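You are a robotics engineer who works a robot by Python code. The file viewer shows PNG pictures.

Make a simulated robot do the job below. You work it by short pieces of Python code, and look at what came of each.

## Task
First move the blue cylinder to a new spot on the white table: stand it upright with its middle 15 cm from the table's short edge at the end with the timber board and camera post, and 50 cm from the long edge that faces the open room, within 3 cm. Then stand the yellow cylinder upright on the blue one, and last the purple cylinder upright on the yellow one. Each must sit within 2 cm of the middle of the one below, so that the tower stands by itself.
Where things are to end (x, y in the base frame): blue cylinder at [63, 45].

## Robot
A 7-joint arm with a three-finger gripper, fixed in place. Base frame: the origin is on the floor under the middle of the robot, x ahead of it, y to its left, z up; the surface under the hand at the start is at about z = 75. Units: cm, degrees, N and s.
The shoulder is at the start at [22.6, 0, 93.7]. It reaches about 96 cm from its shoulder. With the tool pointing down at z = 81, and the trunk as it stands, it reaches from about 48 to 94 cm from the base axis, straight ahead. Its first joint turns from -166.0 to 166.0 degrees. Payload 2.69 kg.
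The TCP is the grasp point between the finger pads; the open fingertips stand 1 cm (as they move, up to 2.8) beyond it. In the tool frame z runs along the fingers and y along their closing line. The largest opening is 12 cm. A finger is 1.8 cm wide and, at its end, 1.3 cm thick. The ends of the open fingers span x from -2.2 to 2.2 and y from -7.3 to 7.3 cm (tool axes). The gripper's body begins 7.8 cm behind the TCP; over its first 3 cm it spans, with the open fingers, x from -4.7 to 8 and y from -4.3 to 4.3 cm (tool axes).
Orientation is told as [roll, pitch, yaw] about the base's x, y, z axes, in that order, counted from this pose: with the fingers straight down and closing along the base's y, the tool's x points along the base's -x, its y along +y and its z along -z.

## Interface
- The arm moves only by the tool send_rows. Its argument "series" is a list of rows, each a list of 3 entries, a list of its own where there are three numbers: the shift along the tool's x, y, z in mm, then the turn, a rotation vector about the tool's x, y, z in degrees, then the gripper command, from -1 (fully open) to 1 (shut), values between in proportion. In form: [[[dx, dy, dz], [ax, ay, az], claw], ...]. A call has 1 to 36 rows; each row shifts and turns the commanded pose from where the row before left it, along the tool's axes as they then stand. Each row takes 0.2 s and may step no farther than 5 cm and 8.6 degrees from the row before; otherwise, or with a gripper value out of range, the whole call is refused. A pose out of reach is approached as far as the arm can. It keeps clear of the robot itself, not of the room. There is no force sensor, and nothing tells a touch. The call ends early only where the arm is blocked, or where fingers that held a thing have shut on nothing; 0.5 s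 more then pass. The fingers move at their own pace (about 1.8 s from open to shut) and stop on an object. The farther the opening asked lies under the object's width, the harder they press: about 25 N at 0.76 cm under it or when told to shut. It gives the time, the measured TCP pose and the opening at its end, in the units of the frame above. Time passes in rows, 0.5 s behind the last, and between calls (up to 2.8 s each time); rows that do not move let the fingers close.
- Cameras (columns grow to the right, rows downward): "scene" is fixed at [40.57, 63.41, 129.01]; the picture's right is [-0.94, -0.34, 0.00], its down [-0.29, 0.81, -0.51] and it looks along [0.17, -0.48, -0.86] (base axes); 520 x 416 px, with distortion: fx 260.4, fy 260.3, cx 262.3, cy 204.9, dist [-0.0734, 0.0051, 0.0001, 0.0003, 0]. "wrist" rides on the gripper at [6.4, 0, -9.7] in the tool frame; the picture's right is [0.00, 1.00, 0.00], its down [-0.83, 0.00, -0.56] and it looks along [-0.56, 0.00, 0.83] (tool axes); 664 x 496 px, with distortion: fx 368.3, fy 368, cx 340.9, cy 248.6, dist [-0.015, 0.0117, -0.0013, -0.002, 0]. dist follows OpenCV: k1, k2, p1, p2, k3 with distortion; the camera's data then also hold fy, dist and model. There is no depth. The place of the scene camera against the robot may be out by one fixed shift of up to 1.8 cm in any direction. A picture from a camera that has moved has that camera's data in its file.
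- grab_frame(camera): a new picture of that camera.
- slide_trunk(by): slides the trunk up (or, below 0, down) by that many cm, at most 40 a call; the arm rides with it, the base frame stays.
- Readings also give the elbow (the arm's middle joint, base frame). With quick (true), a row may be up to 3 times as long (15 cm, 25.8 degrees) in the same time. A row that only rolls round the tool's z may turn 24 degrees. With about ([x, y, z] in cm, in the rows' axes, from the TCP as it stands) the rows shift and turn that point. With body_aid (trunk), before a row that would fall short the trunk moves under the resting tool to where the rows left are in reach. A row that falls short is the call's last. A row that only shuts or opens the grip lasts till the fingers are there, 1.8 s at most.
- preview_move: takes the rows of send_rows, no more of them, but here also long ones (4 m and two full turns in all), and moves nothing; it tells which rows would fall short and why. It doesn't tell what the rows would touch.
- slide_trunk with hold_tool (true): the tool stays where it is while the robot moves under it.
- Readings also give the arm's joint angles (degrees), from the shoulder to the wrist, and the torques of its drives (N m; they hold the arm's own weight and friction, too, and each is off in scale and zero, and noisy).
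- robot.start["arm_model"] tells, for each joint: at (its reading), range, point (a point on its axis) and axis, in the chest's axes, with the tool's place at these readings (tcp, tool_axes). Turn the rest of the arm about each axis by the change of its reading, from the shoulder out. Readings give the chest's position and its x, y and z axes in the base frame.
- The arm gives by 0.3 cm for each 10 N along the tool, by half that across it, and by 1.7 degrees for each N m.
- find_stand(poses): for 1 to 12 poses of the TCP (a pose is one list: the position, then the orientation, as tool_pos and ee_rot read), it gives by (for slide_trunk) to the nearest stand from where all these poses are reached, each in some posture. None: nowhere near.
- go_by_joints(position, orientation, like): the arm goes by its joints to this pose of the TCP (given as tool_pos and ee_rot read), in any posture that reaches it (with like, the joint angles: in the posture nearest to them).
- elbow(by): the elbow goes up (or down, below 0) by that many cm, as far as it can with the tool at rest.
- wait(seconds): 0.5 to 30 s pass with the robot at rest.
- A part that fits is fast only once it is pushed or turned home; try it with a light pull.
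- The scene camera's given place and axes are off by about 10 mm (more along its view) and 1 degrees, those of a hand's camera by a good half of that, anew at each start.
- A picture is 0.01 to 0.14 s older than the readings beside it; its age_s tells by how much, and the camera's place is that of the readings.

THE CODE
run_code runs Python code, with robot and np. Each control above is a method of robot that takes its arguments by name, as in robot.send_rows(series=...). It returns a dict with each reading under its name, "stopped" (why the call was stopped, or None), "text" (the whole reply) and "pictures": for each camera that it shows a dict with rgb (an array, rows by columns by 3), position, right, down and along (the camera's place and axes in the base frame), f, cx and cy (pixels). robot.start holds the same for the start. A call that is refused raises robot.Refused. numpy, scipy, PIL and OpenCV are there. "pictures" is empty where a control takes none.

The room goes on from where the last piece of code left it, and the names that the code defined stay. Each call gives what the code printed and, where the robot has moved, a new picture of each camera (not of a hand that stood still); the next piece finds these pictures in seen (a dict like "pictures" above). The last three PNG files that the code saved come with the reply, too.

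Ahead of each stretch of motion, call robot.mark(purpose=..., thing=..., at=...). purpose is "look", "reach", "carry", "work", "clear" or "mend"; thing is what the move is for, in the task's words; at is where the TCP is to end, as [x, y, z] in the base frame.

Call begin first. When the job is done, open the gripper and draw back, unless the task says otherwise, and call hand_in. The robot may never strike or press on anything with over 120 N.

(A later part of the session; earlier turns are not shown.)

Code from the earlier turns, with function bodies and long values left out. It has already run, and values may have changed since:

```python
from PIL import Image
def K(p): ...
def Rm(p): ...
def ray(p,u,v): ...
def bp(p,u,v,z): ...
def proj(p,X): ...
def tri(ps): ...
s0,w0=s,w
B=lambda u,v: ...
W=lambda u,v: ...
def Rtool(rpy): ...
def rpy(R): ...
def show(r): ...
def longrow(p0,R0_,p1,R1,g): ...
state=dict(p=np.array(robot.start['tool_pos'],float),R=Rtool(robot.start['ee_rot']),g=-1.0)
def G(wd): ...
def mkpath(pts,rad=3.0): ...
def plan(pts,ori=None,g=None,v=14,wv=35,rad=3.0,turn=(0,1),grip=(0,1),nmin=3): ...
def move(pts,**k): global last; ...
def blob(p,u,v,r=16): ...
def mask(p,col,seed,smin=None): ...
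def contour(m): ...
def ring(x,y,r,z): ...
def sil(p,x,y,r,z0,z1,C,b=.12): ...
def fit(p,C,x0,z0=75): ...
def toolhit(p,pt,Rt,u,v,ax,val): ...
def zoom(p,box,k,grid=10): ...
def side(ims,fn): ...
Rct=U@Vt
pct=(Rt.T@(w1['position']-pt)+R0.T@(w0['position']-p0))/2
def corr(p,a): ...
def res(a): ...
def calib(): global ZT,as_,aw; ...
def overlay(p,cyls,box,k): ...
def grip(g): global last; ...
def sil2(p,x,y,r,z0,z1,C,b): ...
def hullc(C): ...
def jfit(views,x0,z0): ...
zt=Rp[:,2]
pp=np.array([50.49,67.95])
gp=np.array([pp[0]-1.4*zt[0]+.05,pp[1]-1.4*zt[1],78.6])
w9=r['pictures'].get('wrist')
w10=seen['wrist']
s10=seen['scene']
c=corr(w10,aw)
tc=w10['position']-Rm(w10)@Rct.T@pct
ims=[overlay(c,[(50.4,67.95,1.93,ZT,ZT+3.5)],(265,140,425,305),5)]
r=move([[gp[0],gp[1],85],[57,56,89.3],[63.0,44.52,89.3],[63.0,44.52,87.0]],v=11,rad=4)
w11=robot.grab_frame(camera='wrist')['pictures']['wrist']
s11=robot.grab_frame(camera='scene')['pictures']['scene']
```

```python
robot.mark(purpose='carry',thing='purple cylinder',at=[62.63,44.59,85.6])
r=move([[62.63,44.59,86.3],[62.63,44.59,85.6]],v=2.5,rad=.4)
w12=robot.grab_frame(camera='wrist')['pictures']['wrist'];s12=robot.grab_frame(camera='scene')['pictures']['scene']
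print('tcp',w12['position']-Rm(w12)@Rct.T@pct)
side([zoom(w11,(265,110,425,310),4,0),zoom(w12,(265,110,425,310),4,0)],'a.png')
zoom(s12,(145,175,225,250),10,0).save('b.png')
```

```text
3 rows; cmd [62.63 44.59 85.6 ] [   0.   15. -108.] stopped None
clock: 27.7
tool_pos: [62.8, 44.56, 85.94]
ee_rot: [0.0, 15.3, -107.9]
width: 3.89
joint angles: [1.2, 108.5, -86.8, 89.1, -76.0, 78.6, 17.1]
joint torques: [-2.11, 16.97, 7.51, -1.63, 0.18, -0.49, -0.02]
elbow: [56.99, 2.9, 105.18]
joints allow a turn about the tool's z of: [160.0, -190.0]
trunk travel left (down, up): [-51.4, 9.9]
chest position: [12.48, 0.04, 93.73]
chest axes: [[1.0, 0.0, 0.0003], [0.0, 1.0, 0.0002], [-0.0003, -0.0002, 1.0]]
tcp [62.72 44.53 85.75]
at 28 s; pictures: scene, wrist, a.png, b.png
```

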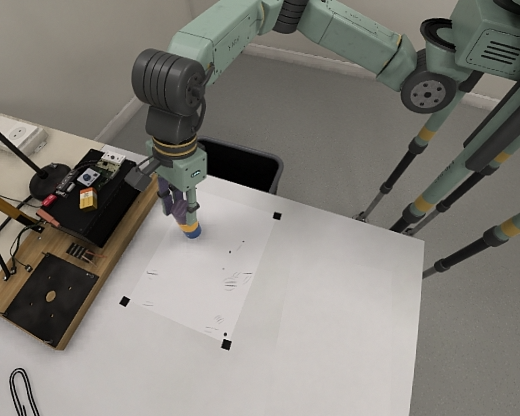

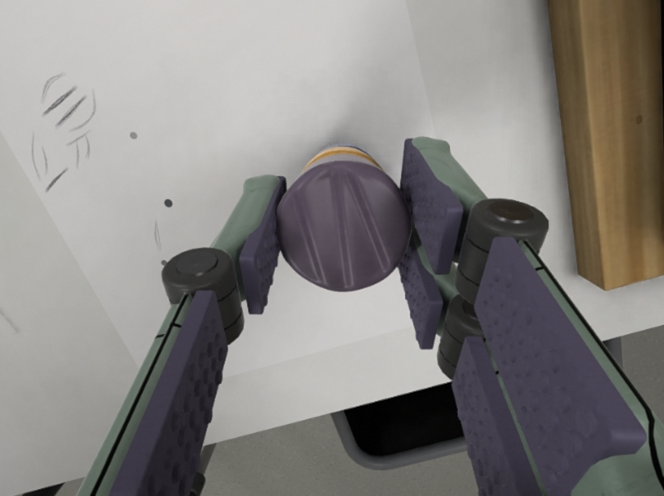

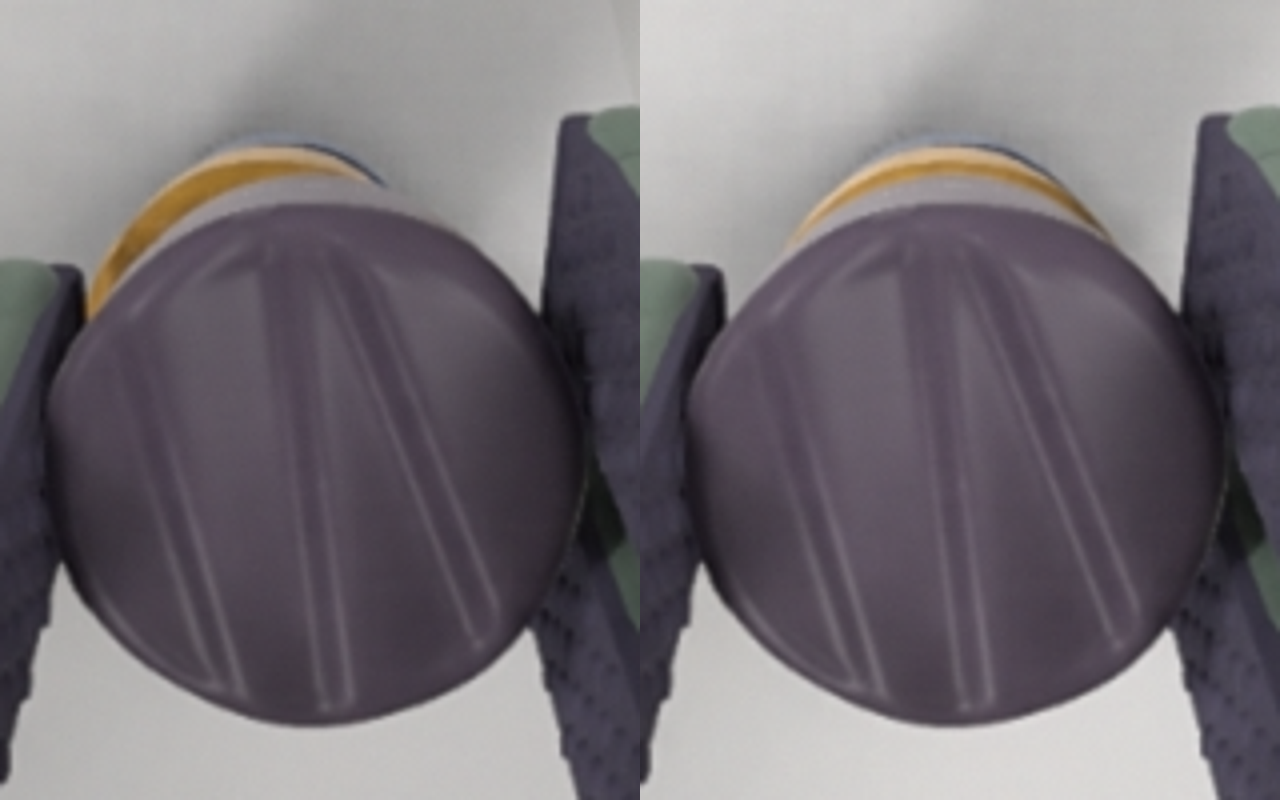

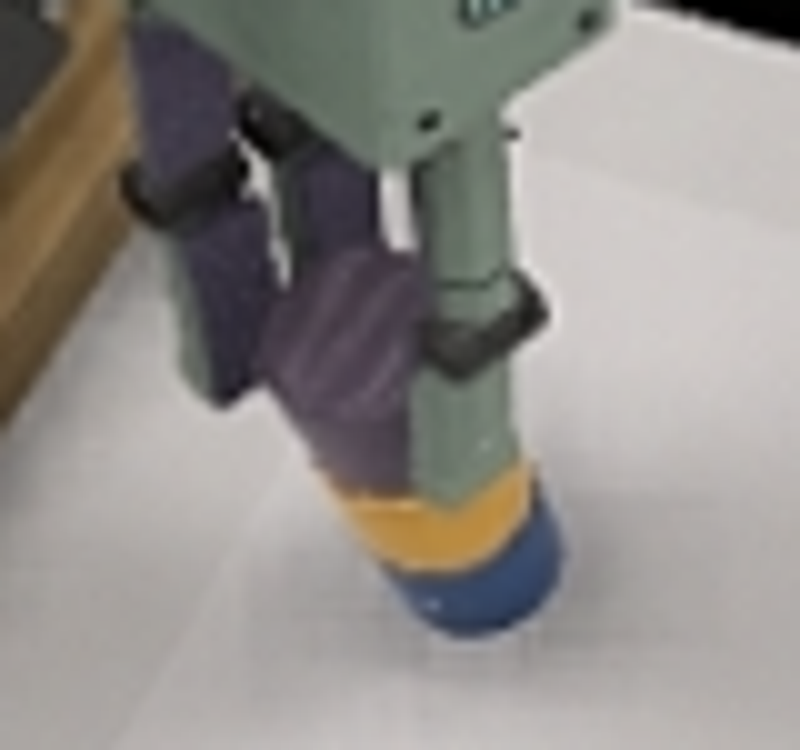

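```python
end=state['p']-12*zt
robot.mark(purpose='clear',thing='purple cylinder',at=[float(x) for x in end])
grip(G(7))
r=move([end],g=-1.0,v=10)
w13=robot.grab_frame(camera='wrist')['pictures']['wrist'];s13=robot.grab_frame(camera='scene')['pictures']['scene']
cy=[(62.9,44.95,1.93,ZT,ZT+10.65)]
side([overlay(corr(w13,aw),cy,(285,60,405,230),5),overlay(corr(s13,as_),cy,(155,185,215,250),13)],'a.png')
side([Image.fromarray(s0['rgb']).resize((780,624)),Image.fromarray(s13['rgb']).resize((780,624))],'b.png')
```

```text
clock: 28.7
tool_pos: [62.73, 44.64, 85.6]
ee_rot: [0.0, 15.3, -107.9]
width: 6.99
joint angles: [1.2, 108.4, -86.9, 89.2, -76.1, 78.5, 17.2]
joint torques: [-1.51, 18.98, 8.54, -1.96, 0.07, -0.68, -0.06]
elbow: [56.56, 2.75, 105.36]
joints allow a turn about the tool's z of: [160.0, -190.0]
trunk travel left (down, up): [-51.4, 9.9]
chest position: [12.5, 0.05, 93.72]
chest axes: [[1.0, 0.0, 0.0], [0.0, 1.0, 0.0], [0.0, 0.0, 1.0]]
7 rows; cmd [61.67 41.64 97.19] [   0.   15. -108.] stopped None
clock: 30.4
tool_pos: [61.7, 41.44, 97.24]
ee_rot: [-0.1, 15.3, -108.0]
width: 11.98
joint angles: [3.2, 112.6, -74.0, 85.3, -72.1, 91.9, 15.9]
joint torques: [-1.67, 18.23, 7.84, -2.18, 0.11, -0.54, -0.11]
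elbow: [55.72, 1.88, 108.63]
joints allow a turn about the tool's z of: [160.0, -190.0]
trunk travel left (down, up): [-51.4, 9.9]
chest position: [12.5, 0.05, 93.73]
chest axes: [[1.0, 0.0, 0.0001], [0.0, 1.0, 0.0], [-0.0001, 0.0, 1.0]]
at 30 s; pictures: scene, wrist, a.png, b.png
```

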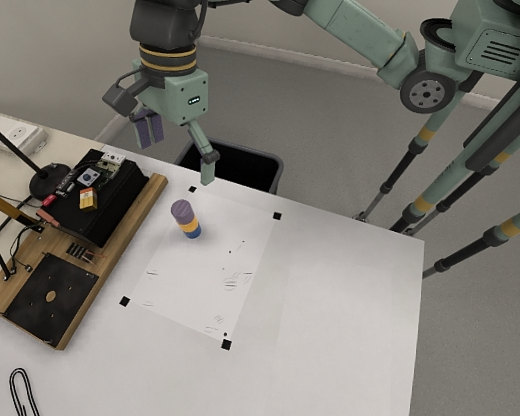

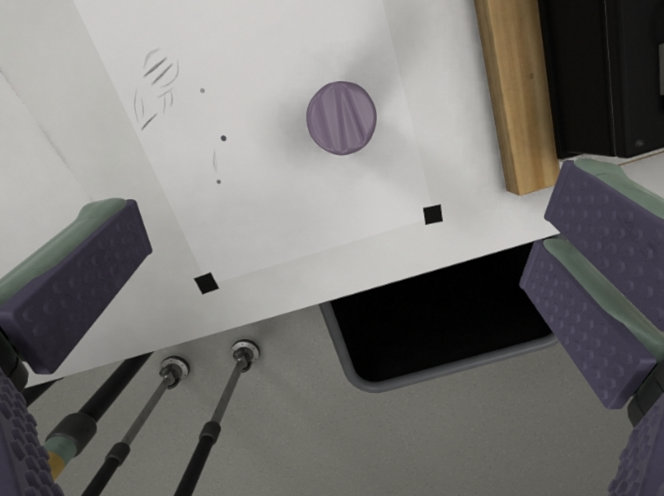

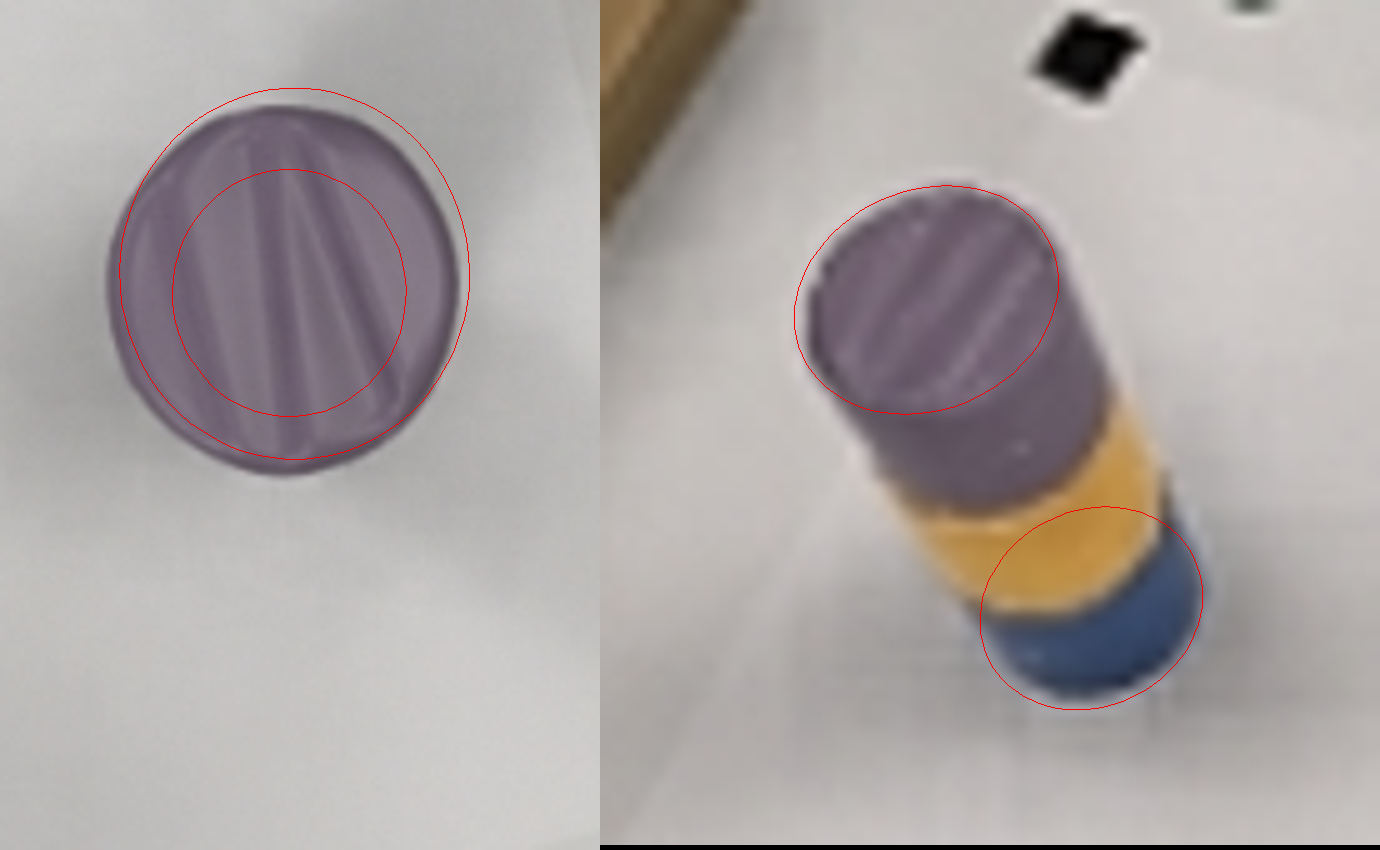

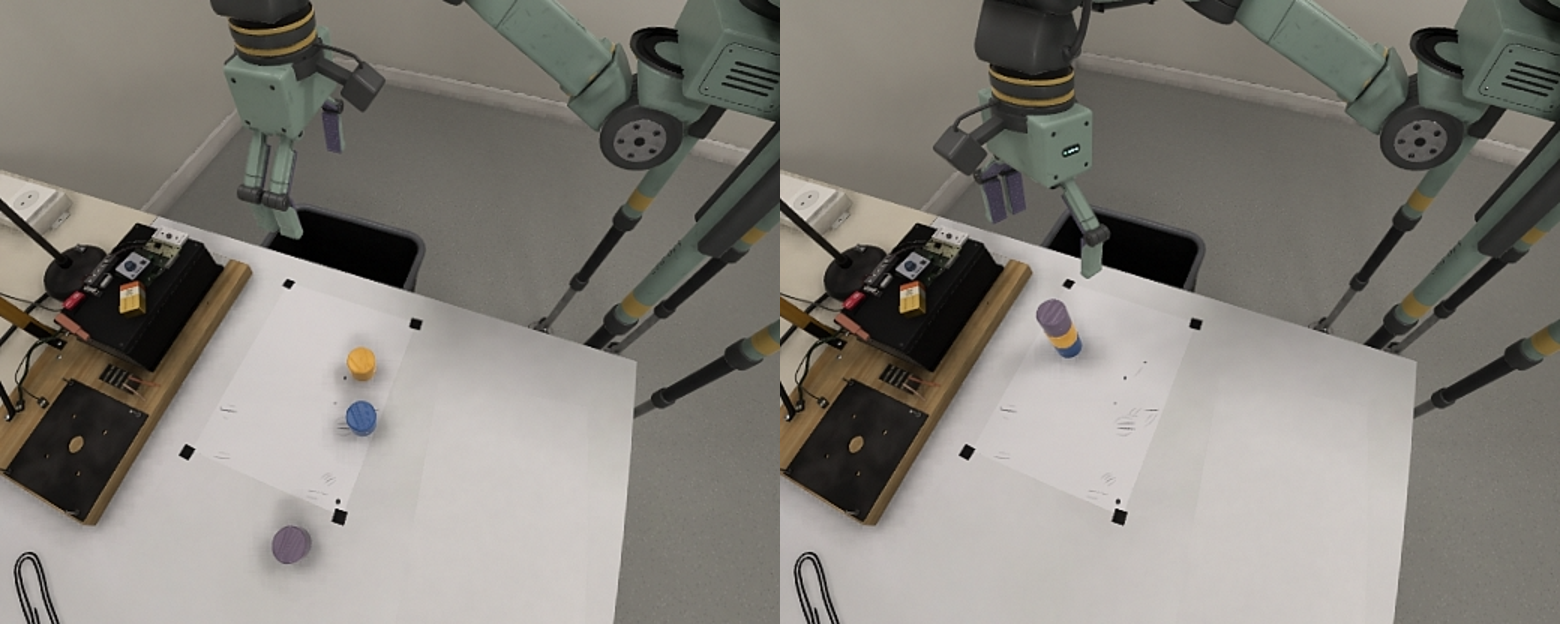

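Request:
hand_in()

```text
Handed in.
```

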